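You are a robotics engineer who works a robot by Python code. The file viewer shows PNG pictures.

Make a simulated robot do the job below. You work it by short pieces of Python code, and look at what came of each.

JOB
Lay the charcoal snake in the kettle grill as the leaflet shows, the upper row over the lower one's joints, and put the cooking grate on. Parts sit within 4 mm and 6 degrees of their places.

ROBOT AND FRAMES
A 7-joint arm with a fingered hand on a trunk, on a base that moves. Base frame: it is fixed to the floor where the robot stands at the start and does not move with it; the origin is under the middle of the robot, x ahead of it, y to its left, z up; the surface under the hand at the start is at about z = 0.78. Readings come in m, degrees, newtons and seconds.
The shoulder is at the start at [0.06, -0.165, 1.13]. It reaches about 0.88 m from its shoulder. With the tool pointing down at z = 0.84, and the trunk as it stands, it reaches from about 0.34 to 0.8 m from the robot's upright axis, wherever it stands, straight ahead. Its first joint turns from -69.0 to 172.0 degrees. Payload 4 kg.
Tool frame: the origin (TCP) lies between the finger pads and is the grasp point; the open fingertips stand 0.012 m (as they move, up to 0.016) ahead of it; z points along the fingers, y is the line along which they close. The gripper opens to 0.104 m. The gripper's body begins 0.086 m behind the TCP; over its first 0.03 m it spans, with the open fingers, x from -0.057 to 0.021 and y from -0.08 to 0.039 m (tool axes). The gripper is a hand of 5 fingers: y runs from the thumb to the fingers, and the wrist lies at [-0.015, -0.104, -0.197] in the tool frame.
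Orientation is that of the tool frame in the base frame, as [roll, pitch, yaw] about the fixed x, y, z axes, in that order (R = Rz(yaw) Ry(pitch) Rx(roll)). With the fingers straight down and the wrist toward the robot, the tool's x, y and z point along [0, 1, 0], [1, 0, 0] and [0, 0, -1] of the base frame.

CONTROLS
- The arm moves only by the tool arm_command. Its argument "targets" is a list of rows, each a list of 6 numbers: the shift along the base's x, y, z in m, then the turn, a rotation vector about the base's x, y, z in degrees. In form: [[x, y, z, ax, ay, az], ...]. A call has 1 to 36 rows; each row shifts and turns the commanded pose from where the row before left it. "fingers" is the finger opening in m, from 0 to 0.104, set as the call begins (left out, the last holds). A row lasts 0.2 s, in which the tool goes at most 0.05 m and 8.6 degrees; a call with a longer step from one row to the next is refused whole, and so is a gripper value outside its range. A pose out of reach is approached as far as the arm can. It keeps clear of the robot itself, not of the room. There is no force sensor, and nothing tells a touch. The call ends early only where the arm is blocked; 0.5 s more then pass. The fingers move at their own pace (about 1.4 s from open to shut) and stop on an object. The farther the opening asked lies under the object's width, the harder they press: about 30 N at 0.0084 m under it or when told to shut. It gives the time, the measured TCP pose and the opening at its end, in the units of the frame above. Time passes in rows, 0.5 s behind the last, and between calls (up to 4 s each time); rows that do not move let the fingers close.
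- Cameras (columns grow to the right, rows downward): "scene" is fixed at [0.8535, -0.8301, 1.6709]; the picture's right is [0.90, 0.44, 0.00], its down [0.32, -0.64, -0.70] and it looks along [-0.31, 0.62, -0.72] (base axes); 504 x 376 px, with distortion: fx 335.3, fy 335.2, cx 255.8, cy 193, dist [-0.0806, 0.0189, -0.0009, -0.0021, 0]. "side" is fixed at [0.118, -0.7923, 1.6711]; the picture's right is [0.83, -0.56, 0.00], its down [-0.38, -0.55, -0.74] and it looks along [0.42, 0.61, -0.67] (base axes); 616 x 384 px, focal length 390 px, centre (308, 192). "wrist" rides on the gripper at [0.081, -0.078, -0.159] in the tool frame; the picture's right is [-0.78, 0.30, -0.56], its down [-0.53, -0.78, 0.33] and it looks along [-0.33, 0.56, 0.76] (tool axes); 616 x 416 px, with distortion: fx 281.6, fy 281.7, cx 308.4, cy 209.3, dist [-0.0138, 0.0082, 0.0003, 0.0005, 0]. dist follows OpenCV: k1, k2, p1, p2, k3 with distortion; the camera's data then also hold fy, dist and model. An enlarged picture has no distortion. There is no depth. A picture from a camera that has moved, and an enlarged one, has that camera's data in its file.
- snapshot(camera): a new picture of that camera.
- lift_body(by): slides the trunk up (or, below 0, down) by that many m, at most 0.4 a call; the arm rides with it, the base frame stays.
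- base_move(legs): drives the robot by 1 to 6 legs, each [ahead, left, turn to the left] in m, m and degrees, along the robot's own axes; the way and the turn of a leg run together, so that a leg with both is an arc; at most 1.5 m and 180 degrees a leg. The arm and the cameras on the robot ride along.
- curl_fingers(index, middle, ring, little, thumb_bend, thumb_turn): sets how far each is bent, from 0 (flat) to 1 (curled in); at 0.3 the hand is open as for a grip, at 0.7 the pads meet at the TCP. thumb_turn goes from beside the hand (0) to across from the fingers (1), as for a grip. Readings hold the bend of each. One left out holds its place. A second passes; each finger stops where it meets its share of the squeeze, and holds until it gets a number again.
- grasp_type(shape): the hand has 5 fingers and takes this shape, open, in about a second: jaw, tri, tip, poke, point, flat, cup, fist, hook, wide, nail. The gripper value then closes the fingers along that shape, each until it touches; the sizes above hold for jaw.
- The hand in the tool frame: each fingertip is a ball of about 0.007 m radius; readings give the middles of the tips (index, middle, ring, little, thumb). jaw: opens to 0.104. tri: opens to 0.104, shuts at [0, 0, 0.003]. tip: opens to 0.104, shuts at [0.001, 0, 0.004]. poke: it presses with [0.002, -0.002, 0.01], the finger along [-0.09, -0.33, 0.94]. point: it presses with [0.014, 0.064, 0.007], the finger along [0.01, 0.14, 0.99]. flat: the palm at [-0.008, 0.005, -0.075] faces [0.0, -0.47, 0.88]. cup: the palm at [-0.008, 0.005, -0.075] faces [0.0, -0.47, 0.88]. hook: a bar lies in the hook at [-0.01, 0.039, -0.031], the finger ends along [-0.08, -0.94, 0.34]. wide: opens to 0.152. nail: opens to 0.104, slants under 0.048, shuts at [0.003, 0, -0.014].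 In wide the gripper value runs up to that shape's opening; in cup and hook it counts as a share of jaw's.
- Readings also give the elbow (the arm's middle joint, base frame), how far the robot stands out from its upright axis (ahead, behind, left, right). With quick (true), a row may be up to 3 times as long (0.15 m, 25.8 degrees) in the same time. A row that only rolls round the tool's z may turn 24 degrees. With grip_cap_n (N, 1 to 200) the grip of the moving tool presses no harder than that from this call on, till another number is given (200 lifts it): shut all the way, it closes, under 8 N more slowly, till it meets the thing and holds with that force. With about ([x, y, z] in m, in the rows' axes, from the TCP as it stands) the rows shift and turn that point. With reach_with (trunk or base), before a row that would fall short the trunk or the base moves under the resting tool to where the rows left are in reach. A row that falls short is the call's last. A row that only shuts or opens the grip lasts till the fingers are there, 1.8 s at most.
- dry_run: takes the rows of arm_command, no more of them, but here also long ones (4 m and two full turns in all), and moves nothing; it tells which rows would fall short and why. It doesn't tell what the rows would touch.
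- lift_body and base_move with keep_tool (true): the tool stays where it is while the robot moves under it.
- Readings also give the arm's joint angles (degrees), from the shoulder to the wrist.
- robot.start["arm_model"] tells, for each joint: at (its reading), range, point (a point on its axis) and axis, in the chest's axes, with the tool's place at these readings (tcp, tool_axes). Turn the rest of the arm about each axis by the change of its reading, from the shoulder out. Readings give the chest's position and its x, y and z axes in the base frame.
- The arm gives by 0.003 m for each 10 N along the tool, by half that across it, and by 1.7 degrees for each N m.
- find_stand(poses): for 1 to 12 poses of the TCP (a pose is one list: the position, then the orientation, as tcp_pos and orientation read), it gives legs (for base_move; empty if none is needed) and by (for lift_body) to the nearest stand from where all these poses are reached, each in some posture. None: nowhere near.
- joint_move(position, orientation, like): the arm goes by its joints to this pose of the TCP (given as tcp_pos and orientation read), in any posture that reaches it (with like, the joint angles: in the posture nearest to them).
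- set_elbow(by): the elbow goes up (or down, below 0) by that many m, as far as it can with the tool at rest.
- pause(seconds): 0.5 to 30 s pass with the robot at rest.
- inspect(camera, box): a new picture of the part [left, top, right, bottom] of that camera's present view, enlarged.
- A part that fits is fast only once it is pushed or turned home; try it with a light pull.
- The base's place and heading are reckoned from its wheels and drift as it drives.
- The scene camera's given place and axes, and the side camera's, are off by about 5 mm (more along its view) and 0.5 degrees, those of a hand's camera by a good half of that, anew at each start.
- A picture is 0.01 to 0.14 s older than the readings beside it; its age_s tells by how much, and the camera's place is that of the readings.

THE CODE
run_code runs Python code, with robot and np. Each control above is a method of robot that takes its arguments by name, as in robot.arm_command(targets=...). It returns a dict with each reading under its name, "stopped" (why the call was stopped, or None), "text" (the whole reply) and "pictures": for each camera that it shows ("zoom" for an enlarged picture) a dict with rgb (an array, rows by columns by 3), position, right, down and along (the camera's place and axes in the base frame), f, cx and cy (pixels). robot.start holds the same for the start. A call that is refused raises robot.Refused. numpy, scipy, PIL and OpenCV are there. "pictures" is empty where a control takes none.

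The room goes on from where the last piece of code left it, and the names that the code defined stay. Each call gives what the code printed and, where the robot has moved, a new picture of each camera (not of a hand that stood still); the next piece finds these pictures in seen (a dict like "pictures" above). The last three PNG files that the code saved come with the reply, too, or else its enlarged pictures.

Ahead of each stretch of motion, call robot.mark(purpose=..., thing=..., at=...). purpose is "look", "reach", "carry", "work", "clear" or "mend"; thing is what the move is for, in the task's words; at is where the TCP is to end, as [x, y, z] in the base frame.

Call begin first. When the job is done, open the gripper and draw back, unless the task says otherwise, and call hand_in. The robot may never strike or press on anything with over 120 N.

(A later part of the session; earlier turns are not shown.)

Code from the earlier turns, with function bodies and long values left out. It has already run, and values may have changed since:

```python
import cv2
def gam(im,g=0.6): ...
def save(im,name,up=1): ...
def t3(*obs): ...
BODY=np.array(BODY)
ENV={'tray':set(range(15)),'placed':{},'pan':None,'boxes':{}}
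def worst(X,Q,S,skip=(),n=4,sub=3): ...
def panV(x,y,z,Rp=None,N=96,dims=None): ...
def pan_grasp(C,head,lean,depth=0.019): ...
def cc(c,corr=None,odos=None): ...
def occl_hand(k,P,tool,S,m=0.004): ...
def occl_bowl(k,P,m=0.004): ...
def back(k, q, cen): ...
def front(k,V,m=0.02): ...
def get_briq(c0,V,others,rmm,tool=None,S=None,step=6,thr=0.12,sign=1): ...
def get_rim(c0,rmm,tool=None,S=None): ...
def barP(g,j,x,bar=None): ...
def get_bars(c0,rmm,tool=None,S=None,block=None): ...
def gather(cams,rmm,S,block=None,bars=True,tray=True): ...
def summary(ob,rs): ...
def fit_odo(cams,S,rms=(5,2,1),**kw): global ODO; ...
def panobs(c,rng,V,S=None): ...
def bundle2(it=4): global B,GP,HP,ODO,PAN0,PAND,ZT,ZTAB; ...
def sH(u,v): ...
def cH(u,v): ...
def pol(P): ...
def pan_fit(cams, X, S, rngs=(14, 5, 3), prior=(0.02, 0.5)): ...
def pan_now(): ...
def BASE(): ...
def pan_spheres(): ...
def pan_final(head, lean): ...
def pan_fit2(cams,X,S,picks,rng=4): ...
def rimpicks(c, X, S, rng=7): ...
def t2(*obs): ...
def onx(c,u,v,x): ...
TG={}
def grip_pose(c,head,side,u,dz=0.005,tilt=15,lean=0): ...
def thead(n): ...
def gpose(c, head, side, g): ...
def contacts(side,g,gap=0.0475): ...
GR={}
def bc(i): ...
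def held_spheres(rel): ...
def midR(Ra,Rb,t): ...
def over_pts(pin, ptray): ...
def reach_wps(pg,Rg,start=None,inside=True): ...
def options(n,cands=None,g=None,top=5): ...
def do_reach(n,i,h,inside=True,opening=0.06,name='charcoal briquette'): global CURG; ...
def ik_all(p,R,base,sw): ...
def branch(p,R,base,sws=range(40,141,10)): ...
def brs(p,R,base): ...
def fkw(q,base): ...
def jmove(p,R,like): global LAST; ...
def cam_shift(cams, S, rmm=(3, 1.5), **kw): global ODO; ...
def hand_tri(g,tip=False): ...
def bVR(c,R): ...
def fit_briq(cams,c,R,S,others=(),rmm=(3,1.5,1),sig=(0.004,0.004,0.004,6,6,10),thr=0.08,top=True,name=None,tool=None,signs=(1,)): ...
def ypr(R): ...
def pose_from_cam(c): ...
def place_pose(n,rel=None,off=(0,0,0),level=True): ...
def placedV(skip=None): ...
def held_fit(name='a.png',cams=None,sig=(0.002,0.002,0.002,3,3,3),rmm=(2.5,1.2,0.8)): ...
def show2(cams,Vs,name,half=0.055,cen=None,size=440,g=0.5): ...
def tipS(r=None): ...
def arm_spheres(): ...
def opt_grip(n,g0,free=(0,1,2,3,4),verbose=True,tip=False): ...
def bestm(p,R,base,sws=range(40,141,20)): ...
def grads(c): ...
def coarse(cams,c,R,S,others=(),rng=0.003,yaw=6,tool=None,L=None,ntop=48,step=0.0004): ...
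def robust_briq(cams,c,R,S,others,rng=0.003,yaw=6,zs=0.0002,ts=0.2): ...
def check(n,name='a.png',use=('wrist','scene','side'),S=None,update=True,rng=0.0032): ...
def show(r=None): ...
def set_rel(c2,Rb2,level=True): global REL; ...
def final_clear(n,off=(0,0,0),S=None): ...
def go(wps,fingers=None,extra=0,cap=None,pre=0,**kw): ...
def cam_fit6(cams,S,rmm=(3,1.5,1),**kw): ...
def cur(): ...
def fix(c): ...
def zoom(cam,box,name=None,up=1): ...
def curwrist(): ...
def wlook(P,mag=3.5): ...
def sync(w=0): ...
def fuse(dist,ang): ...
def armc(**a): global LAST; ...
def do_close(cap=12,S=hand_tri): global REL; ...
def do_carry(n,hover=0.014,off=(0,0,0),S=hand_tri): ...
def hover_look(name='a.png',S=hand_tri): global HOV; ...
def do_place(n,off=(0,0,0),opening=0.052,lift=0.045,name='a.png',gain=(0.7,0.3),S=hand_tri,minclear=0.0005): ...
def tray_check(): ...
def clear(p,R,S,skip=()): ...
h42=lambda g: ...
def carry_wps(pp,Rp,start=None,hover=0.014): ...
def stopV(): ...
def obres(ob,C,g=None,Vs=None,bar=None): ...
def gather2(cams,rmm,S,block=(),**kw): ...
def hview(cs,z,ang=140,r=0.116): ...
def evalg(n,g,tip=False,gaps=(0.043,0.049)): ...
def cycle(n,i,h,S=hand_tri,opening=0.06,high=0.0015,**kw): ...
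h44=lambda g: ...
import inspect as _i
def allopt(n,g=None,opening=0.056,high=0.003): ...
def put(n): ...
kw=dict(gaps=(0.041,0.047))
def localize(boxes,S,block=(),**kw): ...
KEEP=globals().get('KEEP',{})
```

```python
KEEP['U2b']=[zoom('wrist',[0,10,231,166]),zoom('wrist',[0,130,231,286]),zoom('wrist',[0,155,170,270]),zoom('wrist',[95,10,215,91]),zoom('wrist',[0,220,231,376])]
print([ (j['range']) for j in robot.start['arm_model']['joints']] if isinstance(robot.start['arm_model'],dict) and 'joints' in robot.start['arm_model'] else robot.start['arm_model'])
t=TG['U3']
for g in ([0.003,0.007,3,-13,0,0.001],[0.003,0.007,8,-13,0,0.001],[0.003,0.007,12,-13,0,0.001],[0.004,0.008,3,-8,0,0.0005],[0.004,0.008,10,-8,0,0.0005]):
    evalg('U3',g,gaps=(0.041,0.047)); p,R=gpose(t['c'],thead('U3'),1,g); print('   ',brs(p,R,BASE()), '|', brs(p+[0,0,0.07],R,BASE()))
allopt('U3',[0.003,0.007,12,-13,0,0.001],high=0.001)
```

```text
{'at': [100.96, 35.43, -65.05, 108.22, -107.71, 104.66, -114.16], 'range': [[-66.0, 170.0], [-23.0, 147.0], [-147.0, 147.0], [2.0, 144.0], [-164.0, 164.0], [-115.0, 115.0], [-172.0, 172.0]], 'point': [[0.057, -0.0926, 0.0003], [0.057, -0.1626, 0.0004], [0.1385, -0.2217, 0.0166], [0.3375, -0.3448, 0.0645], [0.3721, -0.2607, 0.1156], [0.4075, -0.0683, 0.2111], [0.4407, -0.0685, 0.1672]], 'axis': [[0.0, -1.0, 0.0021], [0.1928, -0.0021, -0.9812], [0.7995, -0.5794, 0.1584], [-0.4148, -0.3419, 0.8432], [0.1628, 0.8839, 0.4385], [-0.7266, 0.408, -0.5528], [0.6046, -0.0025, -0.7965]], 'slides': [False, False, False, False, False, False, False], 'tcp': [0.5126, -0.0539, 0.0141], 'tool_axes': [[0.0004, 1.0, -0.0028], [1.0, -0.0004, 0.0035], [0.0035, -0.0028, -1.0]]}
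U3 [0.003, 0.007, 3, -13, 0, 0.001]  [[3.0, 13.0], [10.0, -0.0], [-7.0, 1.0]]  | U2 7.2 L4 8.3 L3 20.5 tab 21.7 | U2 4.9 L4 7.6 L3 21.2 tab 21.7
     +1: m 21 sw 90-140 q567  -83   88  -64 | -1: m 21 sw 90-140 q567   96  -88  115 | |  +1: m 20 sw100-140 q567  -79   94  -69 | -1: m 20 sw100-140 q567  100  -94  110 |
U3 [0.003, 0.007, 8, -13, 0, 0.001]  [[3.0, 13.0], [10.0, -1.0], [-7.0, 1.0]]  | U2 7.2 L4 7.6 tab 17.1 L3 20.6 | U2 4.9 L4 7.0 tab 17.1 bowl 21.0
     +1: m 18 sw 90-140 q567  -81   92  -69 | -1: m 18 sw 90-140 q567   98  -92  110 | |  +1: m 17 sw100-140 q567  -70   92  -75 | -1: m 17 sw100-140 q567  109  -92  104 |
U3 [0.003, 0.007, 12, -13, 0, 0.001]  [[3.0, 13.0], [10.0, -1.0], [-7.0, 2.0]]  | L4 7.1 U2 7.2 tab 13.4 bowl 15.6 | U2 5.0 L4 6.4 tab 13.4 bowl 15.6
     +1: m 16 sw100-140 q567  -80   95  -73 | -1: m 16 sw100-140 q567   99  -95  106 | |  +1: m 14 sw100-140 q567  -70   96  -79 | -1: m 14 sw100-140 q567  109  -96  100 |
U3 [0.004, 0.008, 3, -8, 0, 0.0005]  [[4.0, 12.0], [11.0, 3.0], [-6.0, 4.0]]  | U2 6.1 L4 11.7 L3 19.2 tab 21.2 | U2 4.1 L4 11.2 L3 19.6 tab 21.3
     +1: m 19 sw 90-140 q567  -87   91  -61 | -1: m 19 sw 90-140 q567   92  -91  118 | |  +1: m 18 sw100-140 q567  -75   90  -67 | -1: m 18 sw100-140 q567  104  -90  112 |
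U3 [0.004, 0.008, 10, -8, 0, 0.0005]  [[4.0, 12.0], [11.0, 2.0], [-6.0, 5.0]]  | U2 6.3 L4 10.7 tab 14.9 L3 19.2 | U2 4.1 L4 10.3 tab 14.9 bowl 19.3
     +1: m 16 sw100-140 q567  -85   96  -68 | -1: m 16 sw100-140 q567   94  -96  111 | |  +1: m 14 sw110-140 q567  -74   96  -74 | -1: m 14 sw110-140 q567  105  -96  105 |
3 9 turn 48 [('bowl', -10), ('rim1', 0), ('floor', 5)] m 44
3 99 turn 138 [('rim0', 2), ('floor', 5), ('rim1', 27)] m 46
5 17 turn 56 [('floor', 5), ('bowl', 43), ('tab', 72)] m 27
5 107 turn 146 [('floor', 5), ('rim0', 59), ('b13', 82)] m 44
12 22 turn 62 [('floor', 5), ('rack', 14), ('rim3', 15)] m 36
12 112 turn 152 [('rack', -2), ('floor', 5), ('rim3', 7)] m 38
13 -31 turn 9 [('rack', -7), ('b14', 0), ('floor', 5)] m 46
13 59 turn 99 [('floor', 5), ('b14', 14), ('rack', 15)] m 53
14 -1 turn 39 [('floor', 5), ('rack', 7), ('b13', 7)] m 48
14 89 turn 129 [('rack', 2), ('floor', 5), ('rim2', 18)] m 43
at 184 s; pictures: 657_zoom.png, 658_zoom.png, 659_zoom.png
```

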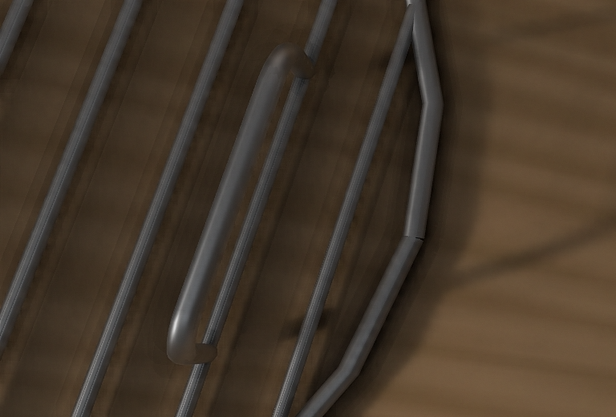

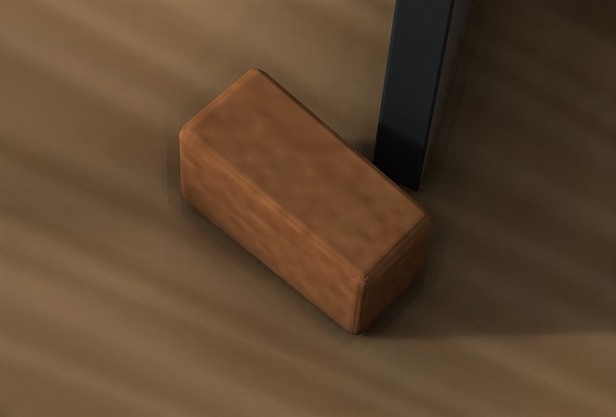

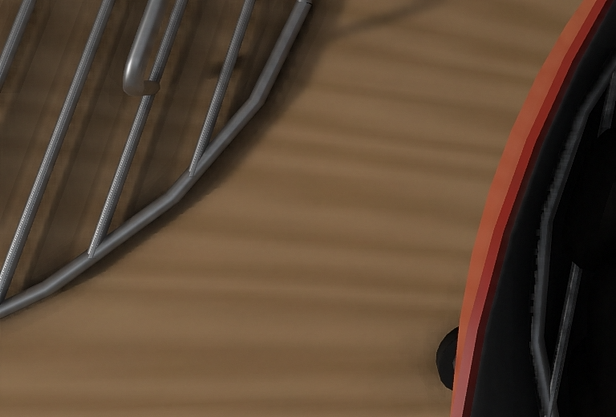

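```python
keep=dict(ENV['placed']); put('U3')
GR['U7']=np.array([0.001,0.005,14,-5,0,0.0002]); evalg('U7',GR['U7'],**kw); allopt('U7',high=0.001); put('U7')
for g in ([0.003,0.007,21,-13,0,0.001],[0.002,0.007,21,-13,0,0.001],[0.003,0.007,24,-13,0,0.001]): evalg('U6',g,**kw)
GR['U6']=np.array([0.003,0.007,22,-13,0,0.001]); allopt('U6',high=0.001); put('U6')
GR['U5']=np.array([0.004,0.007,12,-15,0,0.0012]); evalg('U5',GR['U5'],**kw); allopt('U5',high=0.001); put('U5')
GR['U4']=np.array([0.008,0.0095,11,3.5,0,0]); evalg('U4',GR['U4'],**kw); allopt('U4',high=0.0)
ENV['placed']=dict(keep); print(ENV['boxes'])
```

```text
U7 [ 0.001   0.005  14.     -5.      0.      0.0002]  [[-1.0, 7.0], [6.0, 0.0], [-11.0, 4.0]]  | L7 8.7 L8 14.9 bowl 18.8 tab 21.1 | L7 8.4 L8 15.2 bowl 18.8 tab 20.5
3 9 turn -12 [('bowl', -7), ('rim1', 2), ('floor', 7)] m 44
3 99 turn 78 [('rim0', 4), ('floor', 7), ('rim1', 24)] m 47
5 17 turn -4 [('floor', 7), ('bowl', 56), ('tab', 71)] m 23
5 107 turn 86 [('floor', 7), ('rim0', 64), ('b13', 76)] m 43
12 22 turn 2 [('floor', 7), ('rim3', 8), ('rack', 12)] m 35
12 112 turn 92 [('rack', -6), ('floor', 7), ('rim2', 10)] m 32
13 -31 turn -51 [('rack', -5), ('b14', 4), ('floor', 7)] m 46
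13 59 turn 39 [('floor', 7), ('rack', 9), ('b14', 12)] m 54
14 -1 turn -21 [('b13', 2), ('floor', 7), ('rack', 8)] m 55
14 89 turn 69 [('rack', -3), ('floor', 7), ('rim2', 11)] m 35
U6 [0.003, 0.007, 21, -13, 0, 0.001]  [[-3.0, 13.0], [3.0, -2.0], [-13.0, 4.0]]  | tab 5.3 L6 5.5 U7 6.7 pan 20.8 | L6 4.8 U7 5.3 tab 5.3 pan 21.1
U6 [0.002, 0.007, 21, -13, 0, 0.001]  [[-2.0, 13.0], [4.0, -2.0], [-12.0, 4.0]]  | L6 5.5 tab 6.3 U7 6.3 pan 20.0 | L6 4.8 U7 4.9 tab 6.3 pan 20.2
U6 [0.003, 0.007, 24, -13, 0, 0.001]  [[-3.0, 13.0], [3.0, -3.0], [-12.0, 4.0]]  | L6 5.1 U7 6.6 tab 8.6 pan 19.6 | L6 4.4 U7 5.2 tab 8.6 pan 19.9
3 9 turn -42 [('bowl', -25), ('rim1', 0), ('floor', 4)] m 43
3 99 turn 48 [('rim0', 2), ('floor', 4), ('rim1', 22)] m 53
5 17 turn -34 [('floor', 4), ('bowl', 33), ('tab', 55)] m 24
5 107 turn 56 [('floor', 4), ('rim0', 59), ('b13', 82)] m 40
12 22 turn -28 [('floor', 4), ('rim3', 15), ('rack', 20)] m 31
12 112 turn 62 [('rack', -2), ('floor', 4), ('rim3', 11)] m 35
13 -31 turn -81 [('rack', -6), ('b14', 1), ('floor', 4)] m 39
13 59 turn 9 [('floor', 4), ('b14', 10), ('rack', 11)] m 54
14 -1 turn -51 [('floor', 4), ('b13', 5), ('rack', 13)] m 48
14 89 turn 39 [('rack', 1), ('floor', 4), ('rim2', 18)] m 45
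U5 [  0.004    0.007   12.     -15.       0.       0.0012]  [[-4.0, 14.0], [3.0, -2.0], [-14.0, 1.0]]  | L5 6.1 U6 8.4 bowl 12.1 hndl 17.1 | L5 5.3 U6 6.6 bowl 12.1 hndl 17.1
3 9 turn -72 [('bowl', -19), ('rim1', -1), ('floor', 4)] m 44
3 99 turn 18 [('rim0', 2), ('floor', 4), ('rim1', 20)] m 46
5 17 turn -64 [('floor', 4), ('bowl', 46), ('tab', 79)] m 29
5 107 turn 26 [('floor', 4), ('rim0', 56), ('b13', 83)] m 44
12 22 turn -58 [('floor', 4), ('rack', 8), ('rim3', 16)] m 39
12 112 turn 32 [('rack', 0), ('floor', 4), ('rim3', 13)] m 39
13 -31 turn -111 [('rack', -13), ('floor', 4), ('rim2', 5)] m 46
13 59 turn -21 [('floor', 4), ('b14', 7), ('rack', 10)] m 51
14 -1 turn -81 [('rack', 2), ('floor', 4), ('b13', 6)] m 48
14 89 turn 9 [('rack', 2), ('floor', 4), ('rim2', 19)] m 45
U4 [ 0.008   0.0095 11.      3.5     0.      0.    ]  [[-8.0, 8.0], [-1.0, 9.0], [-18.0, 13.0]]  | U5 2.4 U3 2.6 bowl 10.2 L5 15.7 | U3 0.8 U5 1.4 bowl 10.2 L5 15.5
3 9 turn -102 [('bowl', -13), ('rim1', 10), ('floor', 14)] m 42
3 99 turn -12 [('rim0', 11), ('floor', 14), ('rim1', 23)] m 42
5 17 turn -94 [('floor', 14), ('rim3', 72), ('bowl', 82)] m 22
5 107 turn -4 [('floor', 14), ('rim0', 69), ('b13', 72)] m 33
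12 22 turn -88 [('rim3', 6), ('rack', 10), ('floor', 14)] m 37
12 112 turn 2 [('rack', -9), ('rim2', 9), ('floor', 14)] m 23
13 -31 turn -141 [('rack', -7), ('floor', 14), ('rim2', 14)] m 40
13 59 turn -51 [('rack', 1), ('b14', 8), ('rim2', 11)] m 52
14 -1 turn -111 [('b13', -1), ('rack', 4), ('floor', 14)] m 55
14 89 turn -21 [('rack', -8), ('rim2', 9), ('floor', 14)] m 25
{'stand': ((0.9, 0.12, 0.88), 10.5, [0.1, 0.22, 0.105]), 'leaflet': ((0.9, 0.12, 1.11), 10.5, [0.09, 0.215, 0.14]), 'rack': ((0.58, -0.545, 0.81), 10.5, [0.25, 0.05, 0.035]), 'rim0': (array([ 0.535 , -0.1788,  0.786 ]), np.float64(9.600385821286837), [np.float64(0.15965873542952388), 0.005, 0.0055]), 'rim1': (array([ 0.7196, -0.3103,  0.786 ]), np.float64(-80.22852526684068), [np.float64(0.16049532861565563), 0.005, 0.0055]), 'rim2': (array([ 0.5886, -0.496 ,  0.786 ]), np.float64(-170.13291693810427), [np.float64(0.16063070855231268), 0.005, 0.0055]), 'rim3': (array([ 0.404 , -0.3645,  0.786 ]), np.float64(99.42582127787529), [np.float64(0.16124294243693646), 0.005, 0.0055])}
at 184 s; pictures: none, as the robot has not moved
```

```python
c1=zoom('scene',[205,275,325,365]); c2=zoom('side',[365,245,505,332])
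save(cv2.resize(gam(c1['rgb'],0.7),None,fx=2,fy=2,interpolation=cv2.INTER_CUBIC),'a.png'); save(cv2.resize(gam(c2['rgb'],0.7),None,fx=2,fy=2,interpolation=cv2.INTER_CUBIC),'b.png')
print(BODY)
```

```text
[[ 0.011   0.02   -0.079   0.0125]
 [ 0.0089  0.005  -0.0882  0.0134]
 [ 0.0067 -0.01   -0.0975  0.0143]
 [ 0.0045 -0.025  -0.1068  0.0151]
 [ 0.0024 -0.04   -0.116   0.016 ]
 [-0.011   0.025  -0.077   0.0125]
 [-0.0109  0.0088 -0.0867  0.0134]
 [-0.0109 -0.0075 -0.0965  0.0143]
 [-0.0109 -0.0238 -0.1063  0.0151]
 [-0.0108 -0.04   -0.116   0.016 ]
 [-0.03    0.022  -0.078   0.0125]
 [-0.028   0.0065 -0.0875  0.0134]
 [-0.0261 -0.009  -0.097   0.0143]
 [-0.0241 -0.0245 -0.1065  0.0151]
 [-0.0222 -0.04   -0.116   0.016 ]
 [-0.047   0.015  -0.08    0.0125]
 [-0.0433  0.0012 -0.089   0.0134]
 [-0.0397 -0.0125 -0.098   0.0143]
 [-0.036  -0.0263 -0.107   0.0151]
 [-0.0324 -0.04   -0.116   0.016 ]
 [-0.015  -0.0755 -0.1163  0.006 ]
 [-0.0051 -0.074  -0.1175  0.006 ]
 [ 0.0034 -0.0695 -0.1209  0.006 ]
 [ 0.009  -0.0627 -0.126   0.006 ]
 [ 0.011  -0.0548 -0.132   0.006 ]
 [ 0.009  -0.0469 -0.138   0.006 ]
 [ 0.0034 -0.0402 -0.1431  0.006 ]
 [-0.0051 -0.0357 -0.1465  0.006 ]
 [-0.015  -0.0341 -0.1477  0.006 ]
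 [-0.0249 -0.0357 -0.1465  0.006 ]
 [-0.0334 -0.0402 -0.1431  0.006 ]
 [-0.039  -0.0469 -0.138   0.006 ]
 [-0.041  -0.0548 -0.132   0.006 ]
 [-0.039  -0.0627 -0.126   0.006 ]
 [-0.0334 -0.0695 -0.1209  0.006 ]
 [-0.0249 -0.074  -0.1175  0.006 ]
 [-0.015  -0.0948 -0.1318  0.006 ]
 [-0.0028 -0.0929 -0.1332  0.006 ]
 [ 0.0076 -0.0874 -0.1374  0.006 ]
 [ 0.0146 -0.0791 -0.1437  0.006 ]
 [ 0.017  -0.0693 -0.1511  0.006 ]
 [ 0.0146 -0.0596 -0.1585  0.006 ]
 [ 0.0076 -0.0513 -0.1648  0.006 ]
 [-0.0028 -0.0458 -0.169   0.006 ]
 [-0.015  -0.0438 -0.1705  0.006 ]
 [-0.0272 -0.0458 -0.169   0.006 ]
 [-0.0376 -0.0513 -0.1648  0.006 ]
 [-0.0446 -0.0596 -0.1585  0.006 ]
 [-0.047  -0.0693 -0.1511  0.006 ]
 [-0.0446 -0.0791 -0.1437  0.006 ]
 [-0.0376 -0.0874 -0.1374  0.006 ]
 [-0.0272 -0.0929 -0.1332  0.006 ]
 [-0.015  -0.1065 -0.1455  0.006 ]
 [-0.0024 -0.1045 -0.147   0.006 ]
 [ 0.0083 -0.0988 -0.1513  0.006 ]
 [ 0.0155 -0.0903 -0.1578  0.006 ]
 [ 0.018  -0.0802 -0.1654  0.006 ]
 [ 0.0155 -0.0702 -0.1731  0.006 ]
 [ 0.0083 -0.0616 -0.1795  0.006 ]
 [-0.0024 -0.0559 -0.1839  0.006 ]
 [-0.015  -0.0539 -0.1854  0.006 ]
 [-0.0276 -0.0559 -0.1839  0.006 ]
 [-0.0383 -0.0616 -0.1795  0.006 ]
 [-0.0455 -0.0702 -0.1731  0.006 ]
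 [-0.048  -0.0802 -0.1654  0.006 ]
 [-0.0455 -0.0903 -0.1578  0.006 ]
 [-0.0383 -0.0988 -0.1513  0.006 ]
 [-0.0276 -0.1045 -0.147   0.006 ]
 [-0.015  -0.1044 -0.1973  0.058 ]
 [ 0.085  -0.084  -0.168   0.021 ]
 [ 0.02   -0.07   -0.15    0.007 ]
 [ 0.0383 -0.0733 -0.155   0.007 ]
 [ 0.0567 -0.0767 -0.16    0.007 ]
 [ 0.075  -0.08   -0.165   0.007 ]]
at 184 s; pictures: a.png, b.png
```

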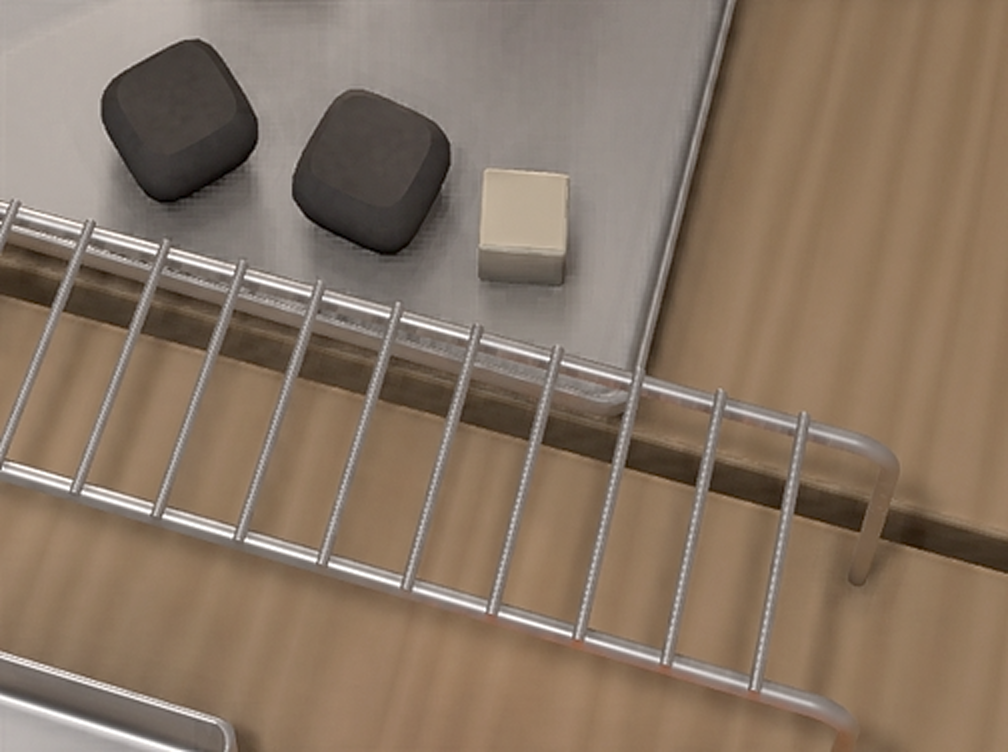

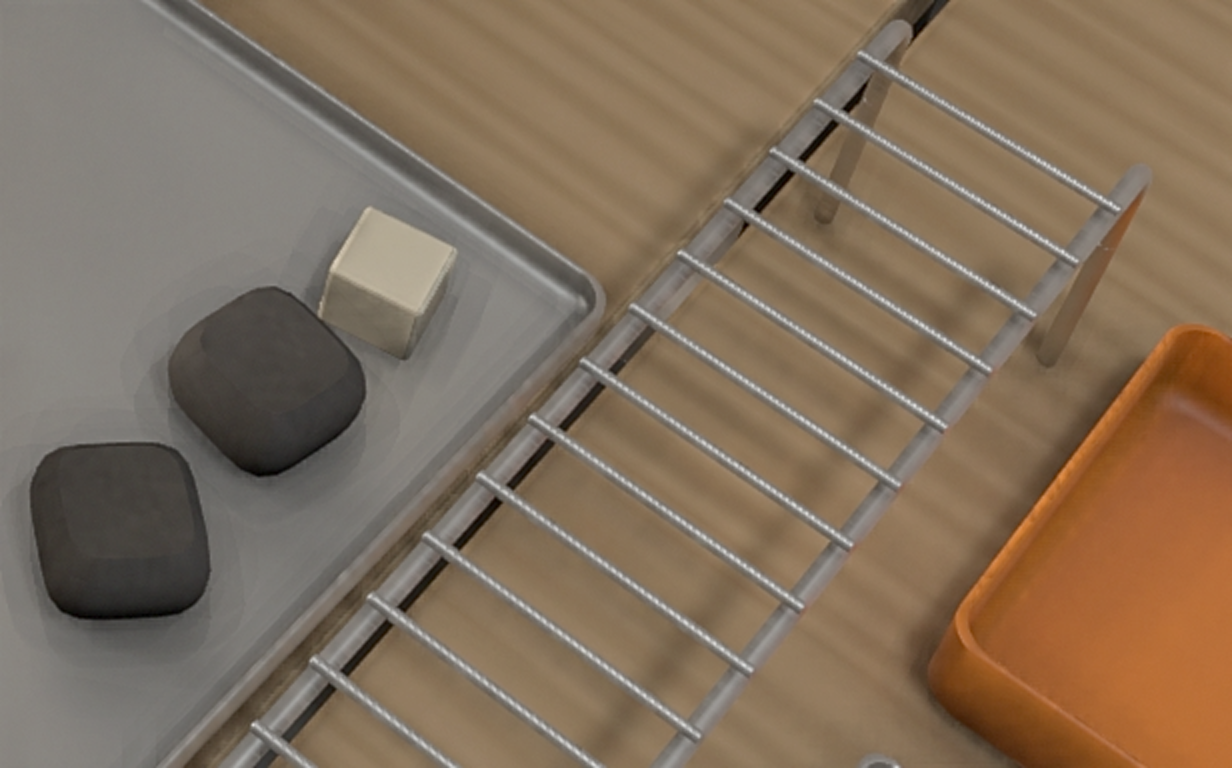

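```python
A=[(803,412),(720,391),(640,368),(557,346),(477,325),(398,302),(319,282),(242,260),(165,240),(90,221),(15,201)]
Bq=[(860,54),(817,101),(772,150),(727,201),(680,253),(631,306),(583,361),(532,418),(479,476),(425,536),(370,597)]
P=[]
for a,b in zip(A,Bq):
    X,e=t3((c1,a[0]/2,a[1]/2),(c2,b[0]/2,b[1]/2)); P.append(X); print(X.round(4),np.round(e,4))
print('cube')
for a,b in zip([(485,169),(569,174),(567,251),(480,245)],[(329,272),(370,207),(457,250),(417,315)]):
    X,e=t3((c1,a[0]/2,a[1]/2),(c2,b[0]/2,b[1]/2)); print(X.round(4),np.round(e,4))
```

```text
[ 0.8074 -0.4887  0.8844] [0.0002 0.0002]
[ 0.7831 -0.4933  0.8845] [0. 0.]
[ 0.7589 -0.4974  0.8839] [0.0002 0.0002]
[ 0.7339 -0.5023  0.8844] [0.0002 0.0002]
[ 0.7095 -0.5069  0.8842] [0.0001 0.0001]
[ 0.6848 -0.5111  0.8842] [0.0002 0.0002]
[ 0.6603 -0.5161  0.8845] [0.0001 0.0001]
[ 0.6357 -0.5206  0.8844] [0.0004 0.0004]
[ 0.611  -0.5251  0.8843] [0.0002 0.0002]
[ 0.5867 -0.5297  0.8837] [0.0001 0.0001]
[ 0.5622 -0.5343  0.884 ] [0. 0.]
cube
[ 0.674  -0.4238  0.8075] [0. 0.]
[ 0.7011 -0.4135  0.8085] [0.0003 0.0003]
[ 0.7118 -0.4395  0.808 ] [0.0006 0.0006]
[ 0.6844 -0.4499  0.808 ] [0.0001 0.0001]
at 184 s; pictures: none, as the robot has not moved
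```

```python
ENV['boxes']['rack']=((0.609,-0.5755,0.8335),10.5,[0.25,0.051,0.0535])
ENV['boxes']['cube']=((0.6928,-0.4317,0.7955),21.2,[0.015,0.015,0.0125])
for n in ('U3','U7','U6','U5','U4'): print(n); allopt(n,high=0.001)
```

```text
U3
3 9 turn 48 [('bowl', -19), ('rim1', 1), ('floor', 6)] m 45
3 99 turn 138 [('rim0', 3), ('floor', 6), ('rim1', 27)] m 46
5 17 turn 56 [('floor', 6), ('bowl', 62), ('rim3', 79)] m 31
5 107 turn 146 [('floor', 6), ('rim0', 58), ('b13', 82)] m 45
12 22 turn 62 [('floor', 6), ('rim3', 15), ('b13', 19)] m 41
12 112 turn 152 [('floor', 6), ('rim3', 7), ('rim2', 16)] m 32
13 -31 turn 9 [('b14', 2), ('floor', 6), ('rim2', 8)] m 48
13 59 turn 99 [('floor', 6), ('b14', 12), ('rim2', 23)] m 51
14 -1 turn 39 [('cube', -9), ('floor', 6), ('b13', 7)] m 50
14 89 turn 129 [('floor', 6), ('rim2', 18), ('cube', 28)] m 35
U7
3 9 turn -12 [('bowl', -7), ('rim1', 2), ('floor', 7)] m 44
3 99 turn 78 [('rim0', 4), ('floor', 7), ('rim1', 24)] m 47
5 17 turn -4 [('floor', 7), ('bowl', 56), ('tab', 71)] m 23
5 107 turn 86 [('floor', 7), ('rim0', 64), ('b13', 76)] m 43
12 22 turn 2 [('floor', 7), ('rim3', 8), ('b13', 25)] m 35
12 112 turn 92 [('floor', 7), ('rim2', 10), ('rim3', 12)] m 32
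13 -31 turn -51 [('b14', 4), ('floor', 7), ('rim2', 10)] m 46
13 59 turn 39 [('floor', 7), ('b14', 12), ('rim2', 15)] m 54
14 -1 turn -21 [('cube', -7), ('b13', 2), ('floor', 7)] m 55
14 89 turn 69 [('floor', 7), ('rim2', 11), ('cube', 26)] m 35
U6
3 9 turn -42 [('bowl', -25), ('rim1', 0), ('floor', 4)] m 43
3 99 turn 48 [('rim0', 2), ('floor', 4), ('rim1', 22)] m 53
5 17 turn -34 [('floor', 4), ('bowl', 33), ('tab', 55)] m 24
5 107 turn 56 [('floor', 4), ('rim0', 59), ('b13', 82)] m 40
12 22 turn -28 [('floor', 4), ('rim3', 15), ('b13', 21)] m 31
12 112 turn 62 [('floor', 4), ('rim3', 11), ('rim2', 17)] m 35
13 -31 turn -81 [('b14', 1), ('floor', 4), ('rim2', 8)] m 39
13 59 turn 9 [('floor', 4), ('b14', 10), ('rim2', 20)] m 54
14 -1 turn -51 [('cube', -9), ('floor', 4), ('b13', 5)] m 48
14 89 turn 39 [('floor', 4), ('rim2', 18), ('cube', 25)] m 45
U5
3 9 turn -72 [('bowl', -19), ('rim1', -1), ('floor', 4)] m 44
3 99 turn 18 [('rim0', 2), ('floor', 4), ('rim1', 20)] m 46
5 17 turn -64 [('floor', 4), ('bowl', 46), ('tab', 79)] m 29
5 107 turn 26 [('floor', 4), ('rim0', 56), ('b13', 83)] m 44
12 22 turn -58 [('floor', 4), ('rim3', 16), ('b13', 17)] m 39
12 112 turn 32 [('floor', 4), ('rim3', 13), ('rim2', 18)] m 39
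13 -31 turn -111 [('floor', 4), ('rim2', 5), ('b14', 5)] m 46
13 59 turn -21 [('floor', 4), ('b14', 7), ('rim2', 21)] m 51
14 -1 turn -81 [('cube', -8), ('floor', 4), ('b13', 6)] m 48
14 89 turn 9 [('floor', 4), ('rim2', 19), ('cube', 24)] m 45
U4
3 9 turn -102 [('bowl', -12), ('rim1', 11), ('floor', 15)] m 42
3 99 turn -12 [('rim0', 12), ('floor', 15), ('rim1', 23)] m 42
5 17 turn -94 [('floor', 15), ('rim3', 72), ('bowl', 81)] m 22
5 107 turn -4 [('floor', 15), ('rim0', 69), ('b13', 72)] m 33
12 22 turn -88 [('rim3', 7), ('floor', 15), ('rim2', 22)] m 37
12 112 turn 2 [('rim2', 10), ('floor', 15), ('rim3', 23)] m 23
13 -31 turn -141 [('floor', 15), ('rim2', 15), ('b14', 16)] m 40
13 59 turn -51 [('b14', 9), ('rim2', 12), ('floor', 15)] m 52
14 -1 turn -111 [('b13', -1), ('cube', -1), ('floor', 15)] m 55
14 89 turn -21 [('rim2', 10), ('floor', 15), ('cube', 21)] m 25
at 184 s; pictures: none, as the robot has not moved
```

```python
cycle('U3',5,17,S=h42,opening=0.056,high=0.002)
```

```text
reach 20 [('b5', 4.0, np.float64(19.0)), ('tab', 16.7, np.float64(0.0)), ('U2', 25.8, np.float64(0.0)), ('bowl', 29.3, np.float64(8.5)), ('U1', 38.8, np.float64(0.0))] every row is in reach
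t 188.4 q [82.3, 76.2, -99.3, 112.3, 68.3, -54.3, 25.4] elb [0.2059, -0.4944, 1.114]
loc [ 2.2 -0.  -0.1] [-0.01  0.01  0.01] sd [0.4 0.4 0.7] {'b': (24, 0.38)}
tray localisation dropped
seen [-2.3 -0.1  0.4] (0.82, 0.21, [90, 75]) hand err [0.8 1.  2.1]
gap 0.041 moved [-1.  -0.9  0.1] ypr [-0.6 -0.4  0.4] (0.82, 0.17, [69, 66]) tips [[-27.0, 3.0, 14.0], [30.0, 12.0, -2.0], [29.0, -5.0, -0.0]]
rel [-3.2 -1.4 10.3]
carry 22 [('U2', 15.5), ('L4', 21.8), ('tab', 24.5)] held [('pan', 10.0), ('U2', 10.7), ('L3', 14.0)] every row is in reach
t 194.4 q [108.3, 0.6, -100.5, 80.6, 89.1, -96.2, 114.7] elb [0.4325, -0.147, 1.2345]
loc [-0.4 -0.6  0.7] [-0.03  0.    0.  ] sd [0.3 0.4 0.5] {'rim': (103, 0.15)}
held: shift [-0.3  0.6 -0.1] dypr [-1.2 -0.1  1.2] (0.57, 0.3, [20, 56, 4, 11]) gap 0.0396
at 194 s; pictures: scene, wrist, side, b.png, a.png
```

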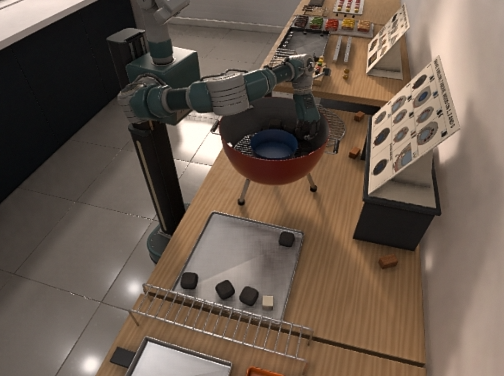

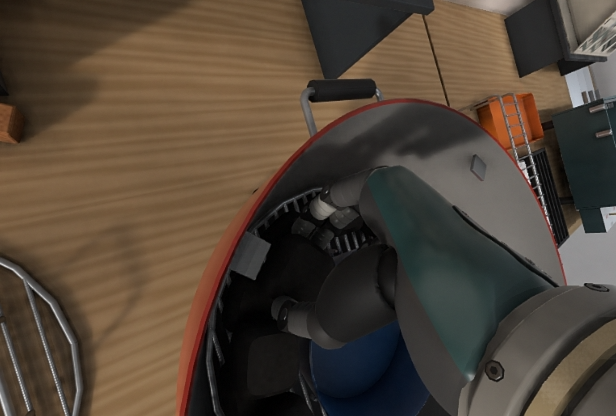

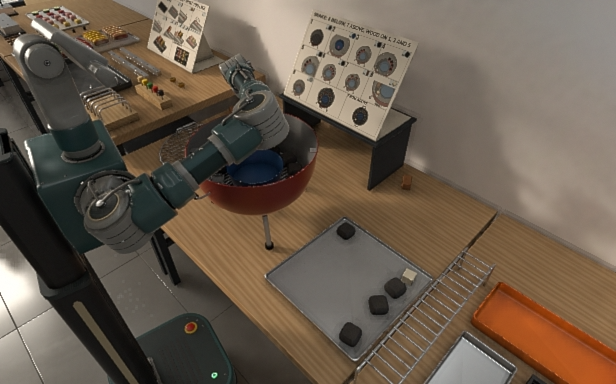

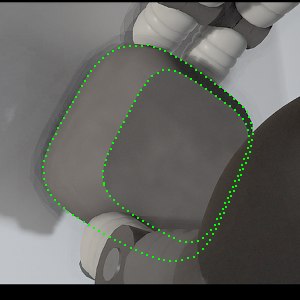

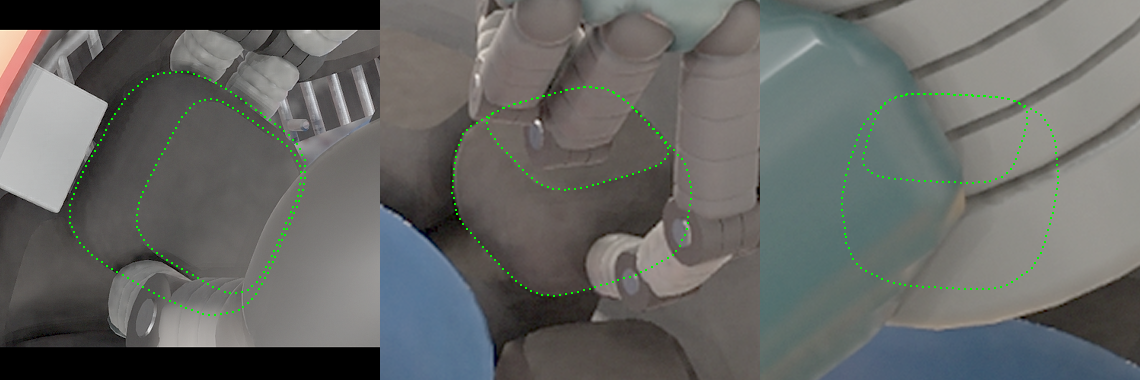

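```python
KEEP['U3']=[zoom('wrist',[0,250,231,406]),zoom('wrist',[0,70,140,165]),zoom('wrist',[280,0,511,156])]
do_place('U3',off=(0.0003,0.001,0.0002),opening=0.049,S=h42,gain=(0.7,0.5))
```

```text
final clearance [(7.9, 'U2'), (8.1, 'L4'), (20.5, 'L3')]
loc [ 0.8  0.7 -0.3] [0.03 0.01 0.  ] sd [0.3 0.5 0.5] {'rim': (100, 0.16)}
down: off [ 0.5  0.6 -0.2] fit-hand [-0.4 -0.4  0.2] 0.61
loc [-0.6 -0.5 -1.4] [ 0.03  0.02 -0.  ] sd [0.3 0.3 0.6] {'rim': (107, 0.11)}
RESULT U3 radial 0.9 tangential 0.7 z -0.1 yaw 0.6 (0.62, 0.38, [26, 103, 30, 30])
at 198 s; pictures: scene, wrist, side, a.png
```

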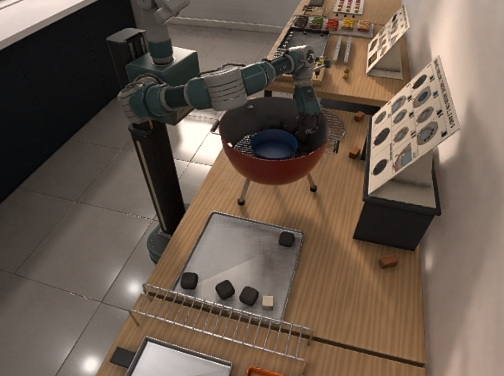

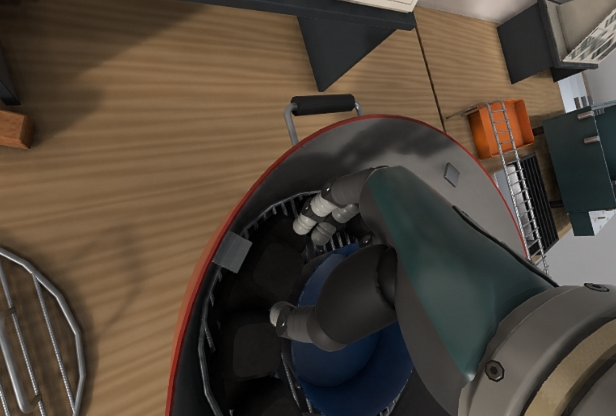

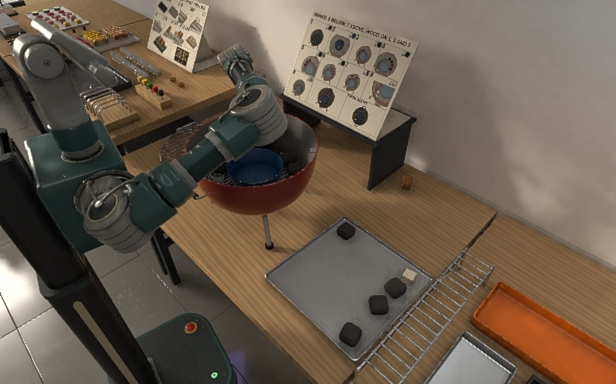

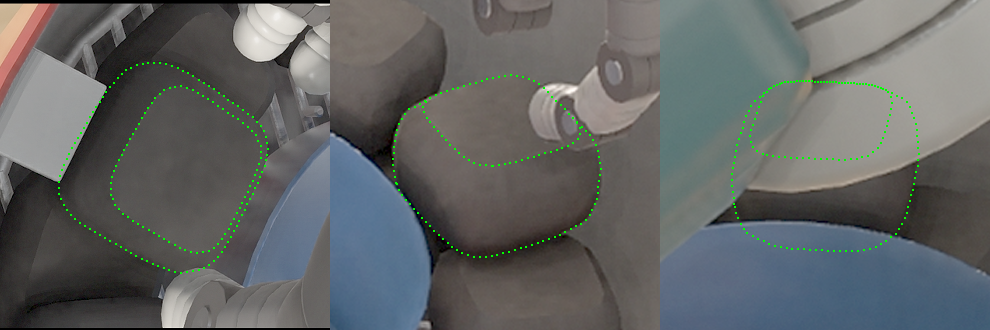

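```python
src=_i.getsource(do_close).replace("oth,0.0024,0)","oth,0.0036,0)").replace(">0.0025: raise",">0.004: raise").replace("if len(ENV['tray'])>3: localize(TRAYBOX,Sg,bars=False)","pass")
exec(src); DO_CLOSE_SRC=src
cycle('U7',12,22,S=h44,opening=0.058,high=0.001)
```

```text
reach 22 [('b12', 4.7, np.float64(21.0)), ('rim3', 7.3, np.float64(21.0)), ('b13', 24.1, np.float64(21.0)), ('U3', 25.3, np.float64(0.0)), ('rim2', 27.8, np.float64(21.0))] every row is in reach
t 203.5 q [95.9, 101.5, -114.2, 110.0, 75.6, -39.2, -13.8] elb [0.0604, -0.5011, 1.1058]
seen [-0.2 -1.2  0. ] (0.9, 0.17, [96, 56]) hand err [-0.7  0.4  0.6]
gap 0.0418 moved [-0.3  0.3  0.2] ypr [0.1 0.9 0.1] (0.88, 0.2, [85, 58]) tips [[-29.0, -2.0, 7.0], [29.0, 6.0, 0.0], [29.0, -9.0, 3.0]]
rel [ 2.5 -0.7  7.3]
carry 22 [('rim3', 7.3), ('bowl', 19.7), ('tab', 19.9)] held [('rim3', 6.3), ('pan', 11.2), ('L8', 14.1)] every row is in reach
t 210.3 q [103.0, 43.2, -94.1, 123.3, 66.2, -82.9, 56.7] elb [0.3629, -0.3855, 1.1877]
loc [ 1.   1.2 -0.5] [-0.06 -0.15 -0.02] sd [0.1 0.2 0.3] {'pan': (103, 0.53), 'stop': (64, 0.21), 'bar': (9, 0.18), 'rim': (26, 0.28)}
held: shift [-0.2 -0.2  0.2] dypr [0.2 0.7 0.1] (0.8, 0.27, [34, 59, 16, 8]) gap 0.0418
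at 210 s; pictures: scene, wrist, side, b.png, a.png
```

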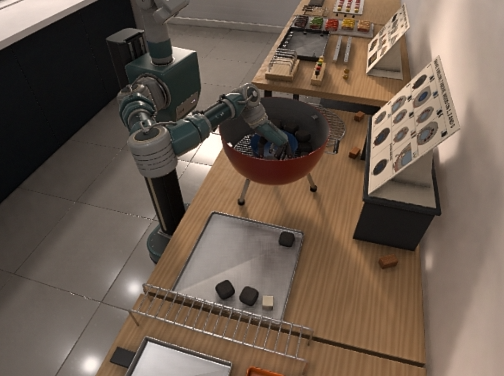

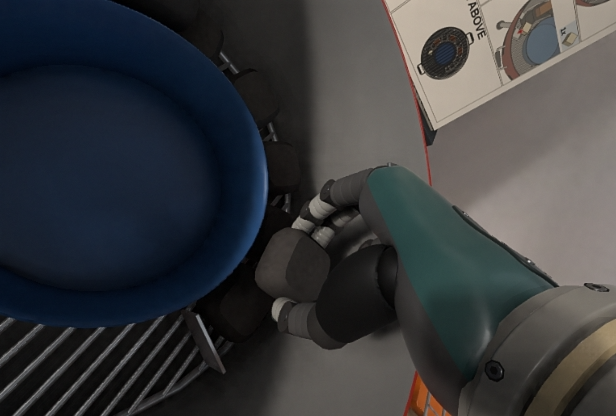

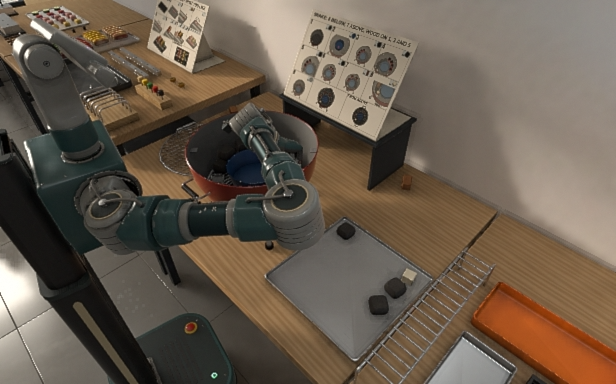

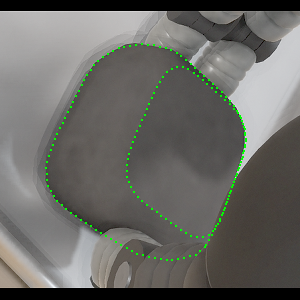

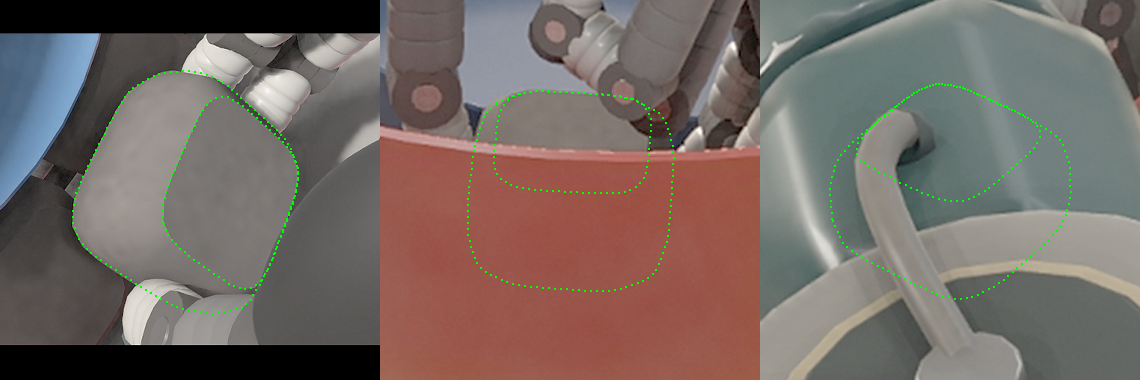

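```python
do_place('U7',off=(0,-0.0004,0.0001),opening=0.052,S=h44,gain=(0.7,0.5))
```

```text
final clearance [(8.6, 'L7'), (14.7, 'L8'), (18.4, 'bowl')]
loc [-0.5  0.2  0.4] [-0.   -0.05 -0.02] sd [0.1 0.2 0.3] {'pan': (125, 0.34), 'stop': (65, 0.22), 'bar': (9, 0.14), 'rim': (27, 0.26)}
down: off [-0.9  0.3  0.7] fit-hand [-0.3  0.1  0.5] 0.84
loc [ 0.1 -0.2  0.1] [-0.07 -0.32  0.01] sd [0.2 0.2 0.3] {'pan': (116, 0.39), 'stop': (58, 0.22), 'bar': (11, 0.27), 'rim': (24, 0.36)}
RESULT U7 radial -0.4 tangential -1.5 z -0.7 yaw 0.6 (0.84, 0.33, [52, 79, 29])
at 214 s; pictures: scene, wrist, side, a.png
```

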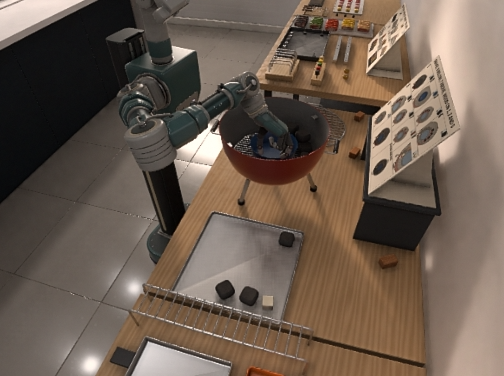

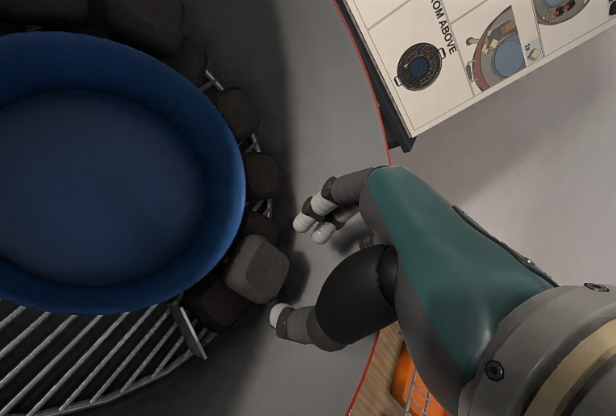

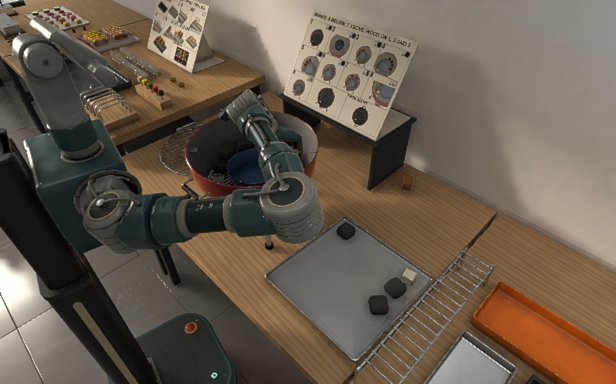

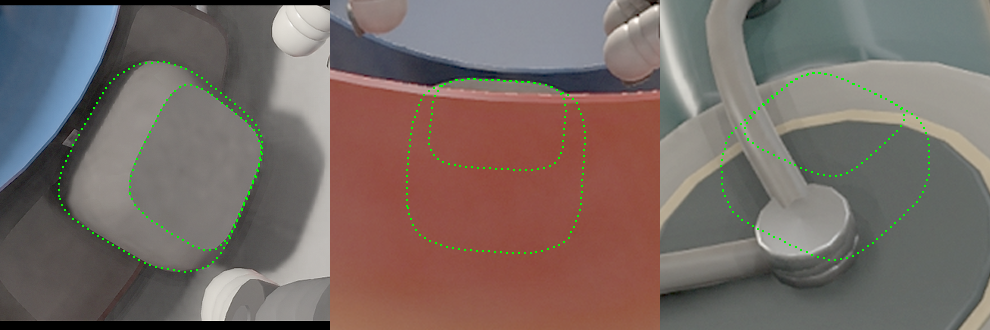

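```python
GR['U6']=np.array([0.0025,0.0075,23,-12,0,0.001]); evalg('U6',GR['U6'],**kw)
cycle('U6',13,59,S=h42,opening=0.056,high=0.002,off=(0,-0.0005,0))
```

```text
U6 [  0.0025   0.0075  23.     -12.       0.       0.001 ]  [[-2.0, 13.0], [4.0, -2.0], [-12.0, 5.0]]  | L6 6.2 U7 7.9 tab 8.0 pan 20.0 | L6 5.6 U7 6.4 tab 8.0 pan 20.3
reach 19 [('b13', 3.7, np.float64(17.5)), ('b14', 10.6, np.float64(18.0)), ('rim2', 19.8, np.float64(18.0)), ('tab', 26.6, np.float64(0.0)), ('U7', 28.9, np.float64(0.0))] every row is in reach
t 218.4 q [79.4, 81.4, -97.2, 90.9, 98.2, -41.7, -64.5] elb [0.1768, -0.4984, 1.1162]
seen [-0.4 -0.9 -0.6] (0.79, 0.23, [117, 55]) hand err [-0.3  0.8  1.9]
gap 0.041 moved [-1.8 -0.7  0.3] ypr [0.3 0.6 0.3] (0.77, 0.19, [103, 45]) tips [[-26.0, -5.0, 13.0], [30.0, 5.0, -3.0], [29.0, -11.0, 4.0]]
rel [ 6.4 -1.6  8.5]
carry 22 [('b14', 11.5), ('tab', 14.6), ('U7', 17.4)] held [('pan', 10.9), ('U7', 11.4), ('L6', 14.1)] every row is in reach
t 224.5 q [102.6, 35.7, -94.3, 109.7, 72.0, -73.7, 17.5] elb [0.3894, -0.3482, 1.1892]
loc [ 0.9 -0.2  0.4] [-0.02 -0.06 -0.31] sd [0.2 0.3 0.3] {'pan': (98, 0.41), 'stop': (11, 0.87), 'rim': (23, 0.24)}
held: shift [-0.3 -0.2  0. ] dypr [ 0.4  0.  -0.8] (0.72, 0.18, [56, 52, 20]) gap 0.0403
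at 225 s; pictures: scene, wrist, side, b.png, a.png
```

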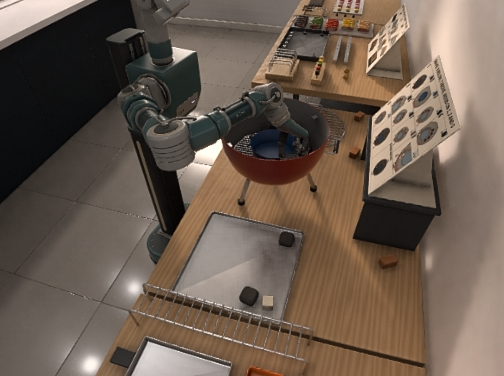

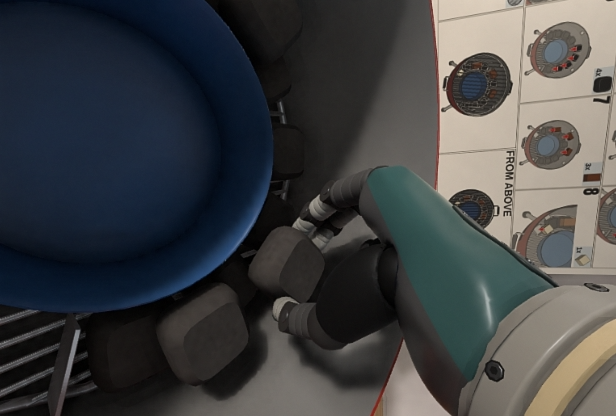

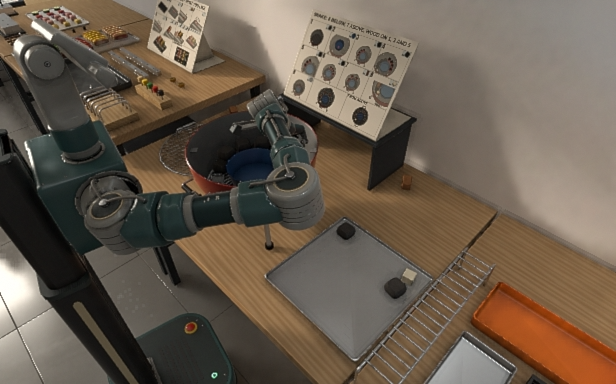

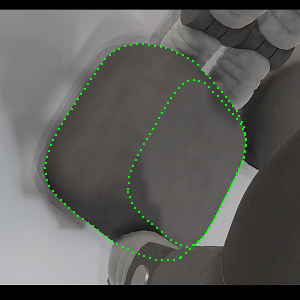

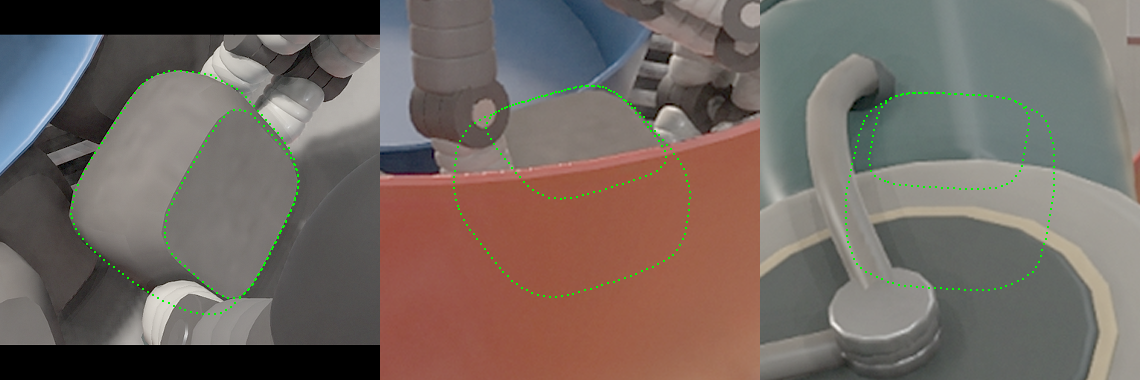

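```python
do_place('U6',off=(0,-0.0005,0.0),opening=0.049,S=h42,gain=(0.7,0.5))
```

```text
final clearance [(5.6, 'L6'), (7.1, 'tab'), (9.4, 'U7')]
loc [-0.2  1.3  1.6] [ 0.01 -0.13  0.07] sd [0.1 0.3 0.3] {'pan': (115, 0.39), 'stop': (73, 0.25), 'rim': (25, 0.18)}
down: off [-0.   1.2  1.5] fit-hand [ 0.4 -0.3 -0.4] 0.77
loc [-1.   0.6 -0.6] [ 0.01 -0.27  0.43] sd [0.2 0.3 0.3] {'pan': (87, 0.44), 'stop': (12, 0.51), 'rim': (21, 0.32)}
RESULT U6 radial -0.7 tangential 0.3 z -0.5 yaw -0.2 (0.83, 0.22, [63, 71, 38])
at 228 s; pictures: scene, wrist, side, a.png
```

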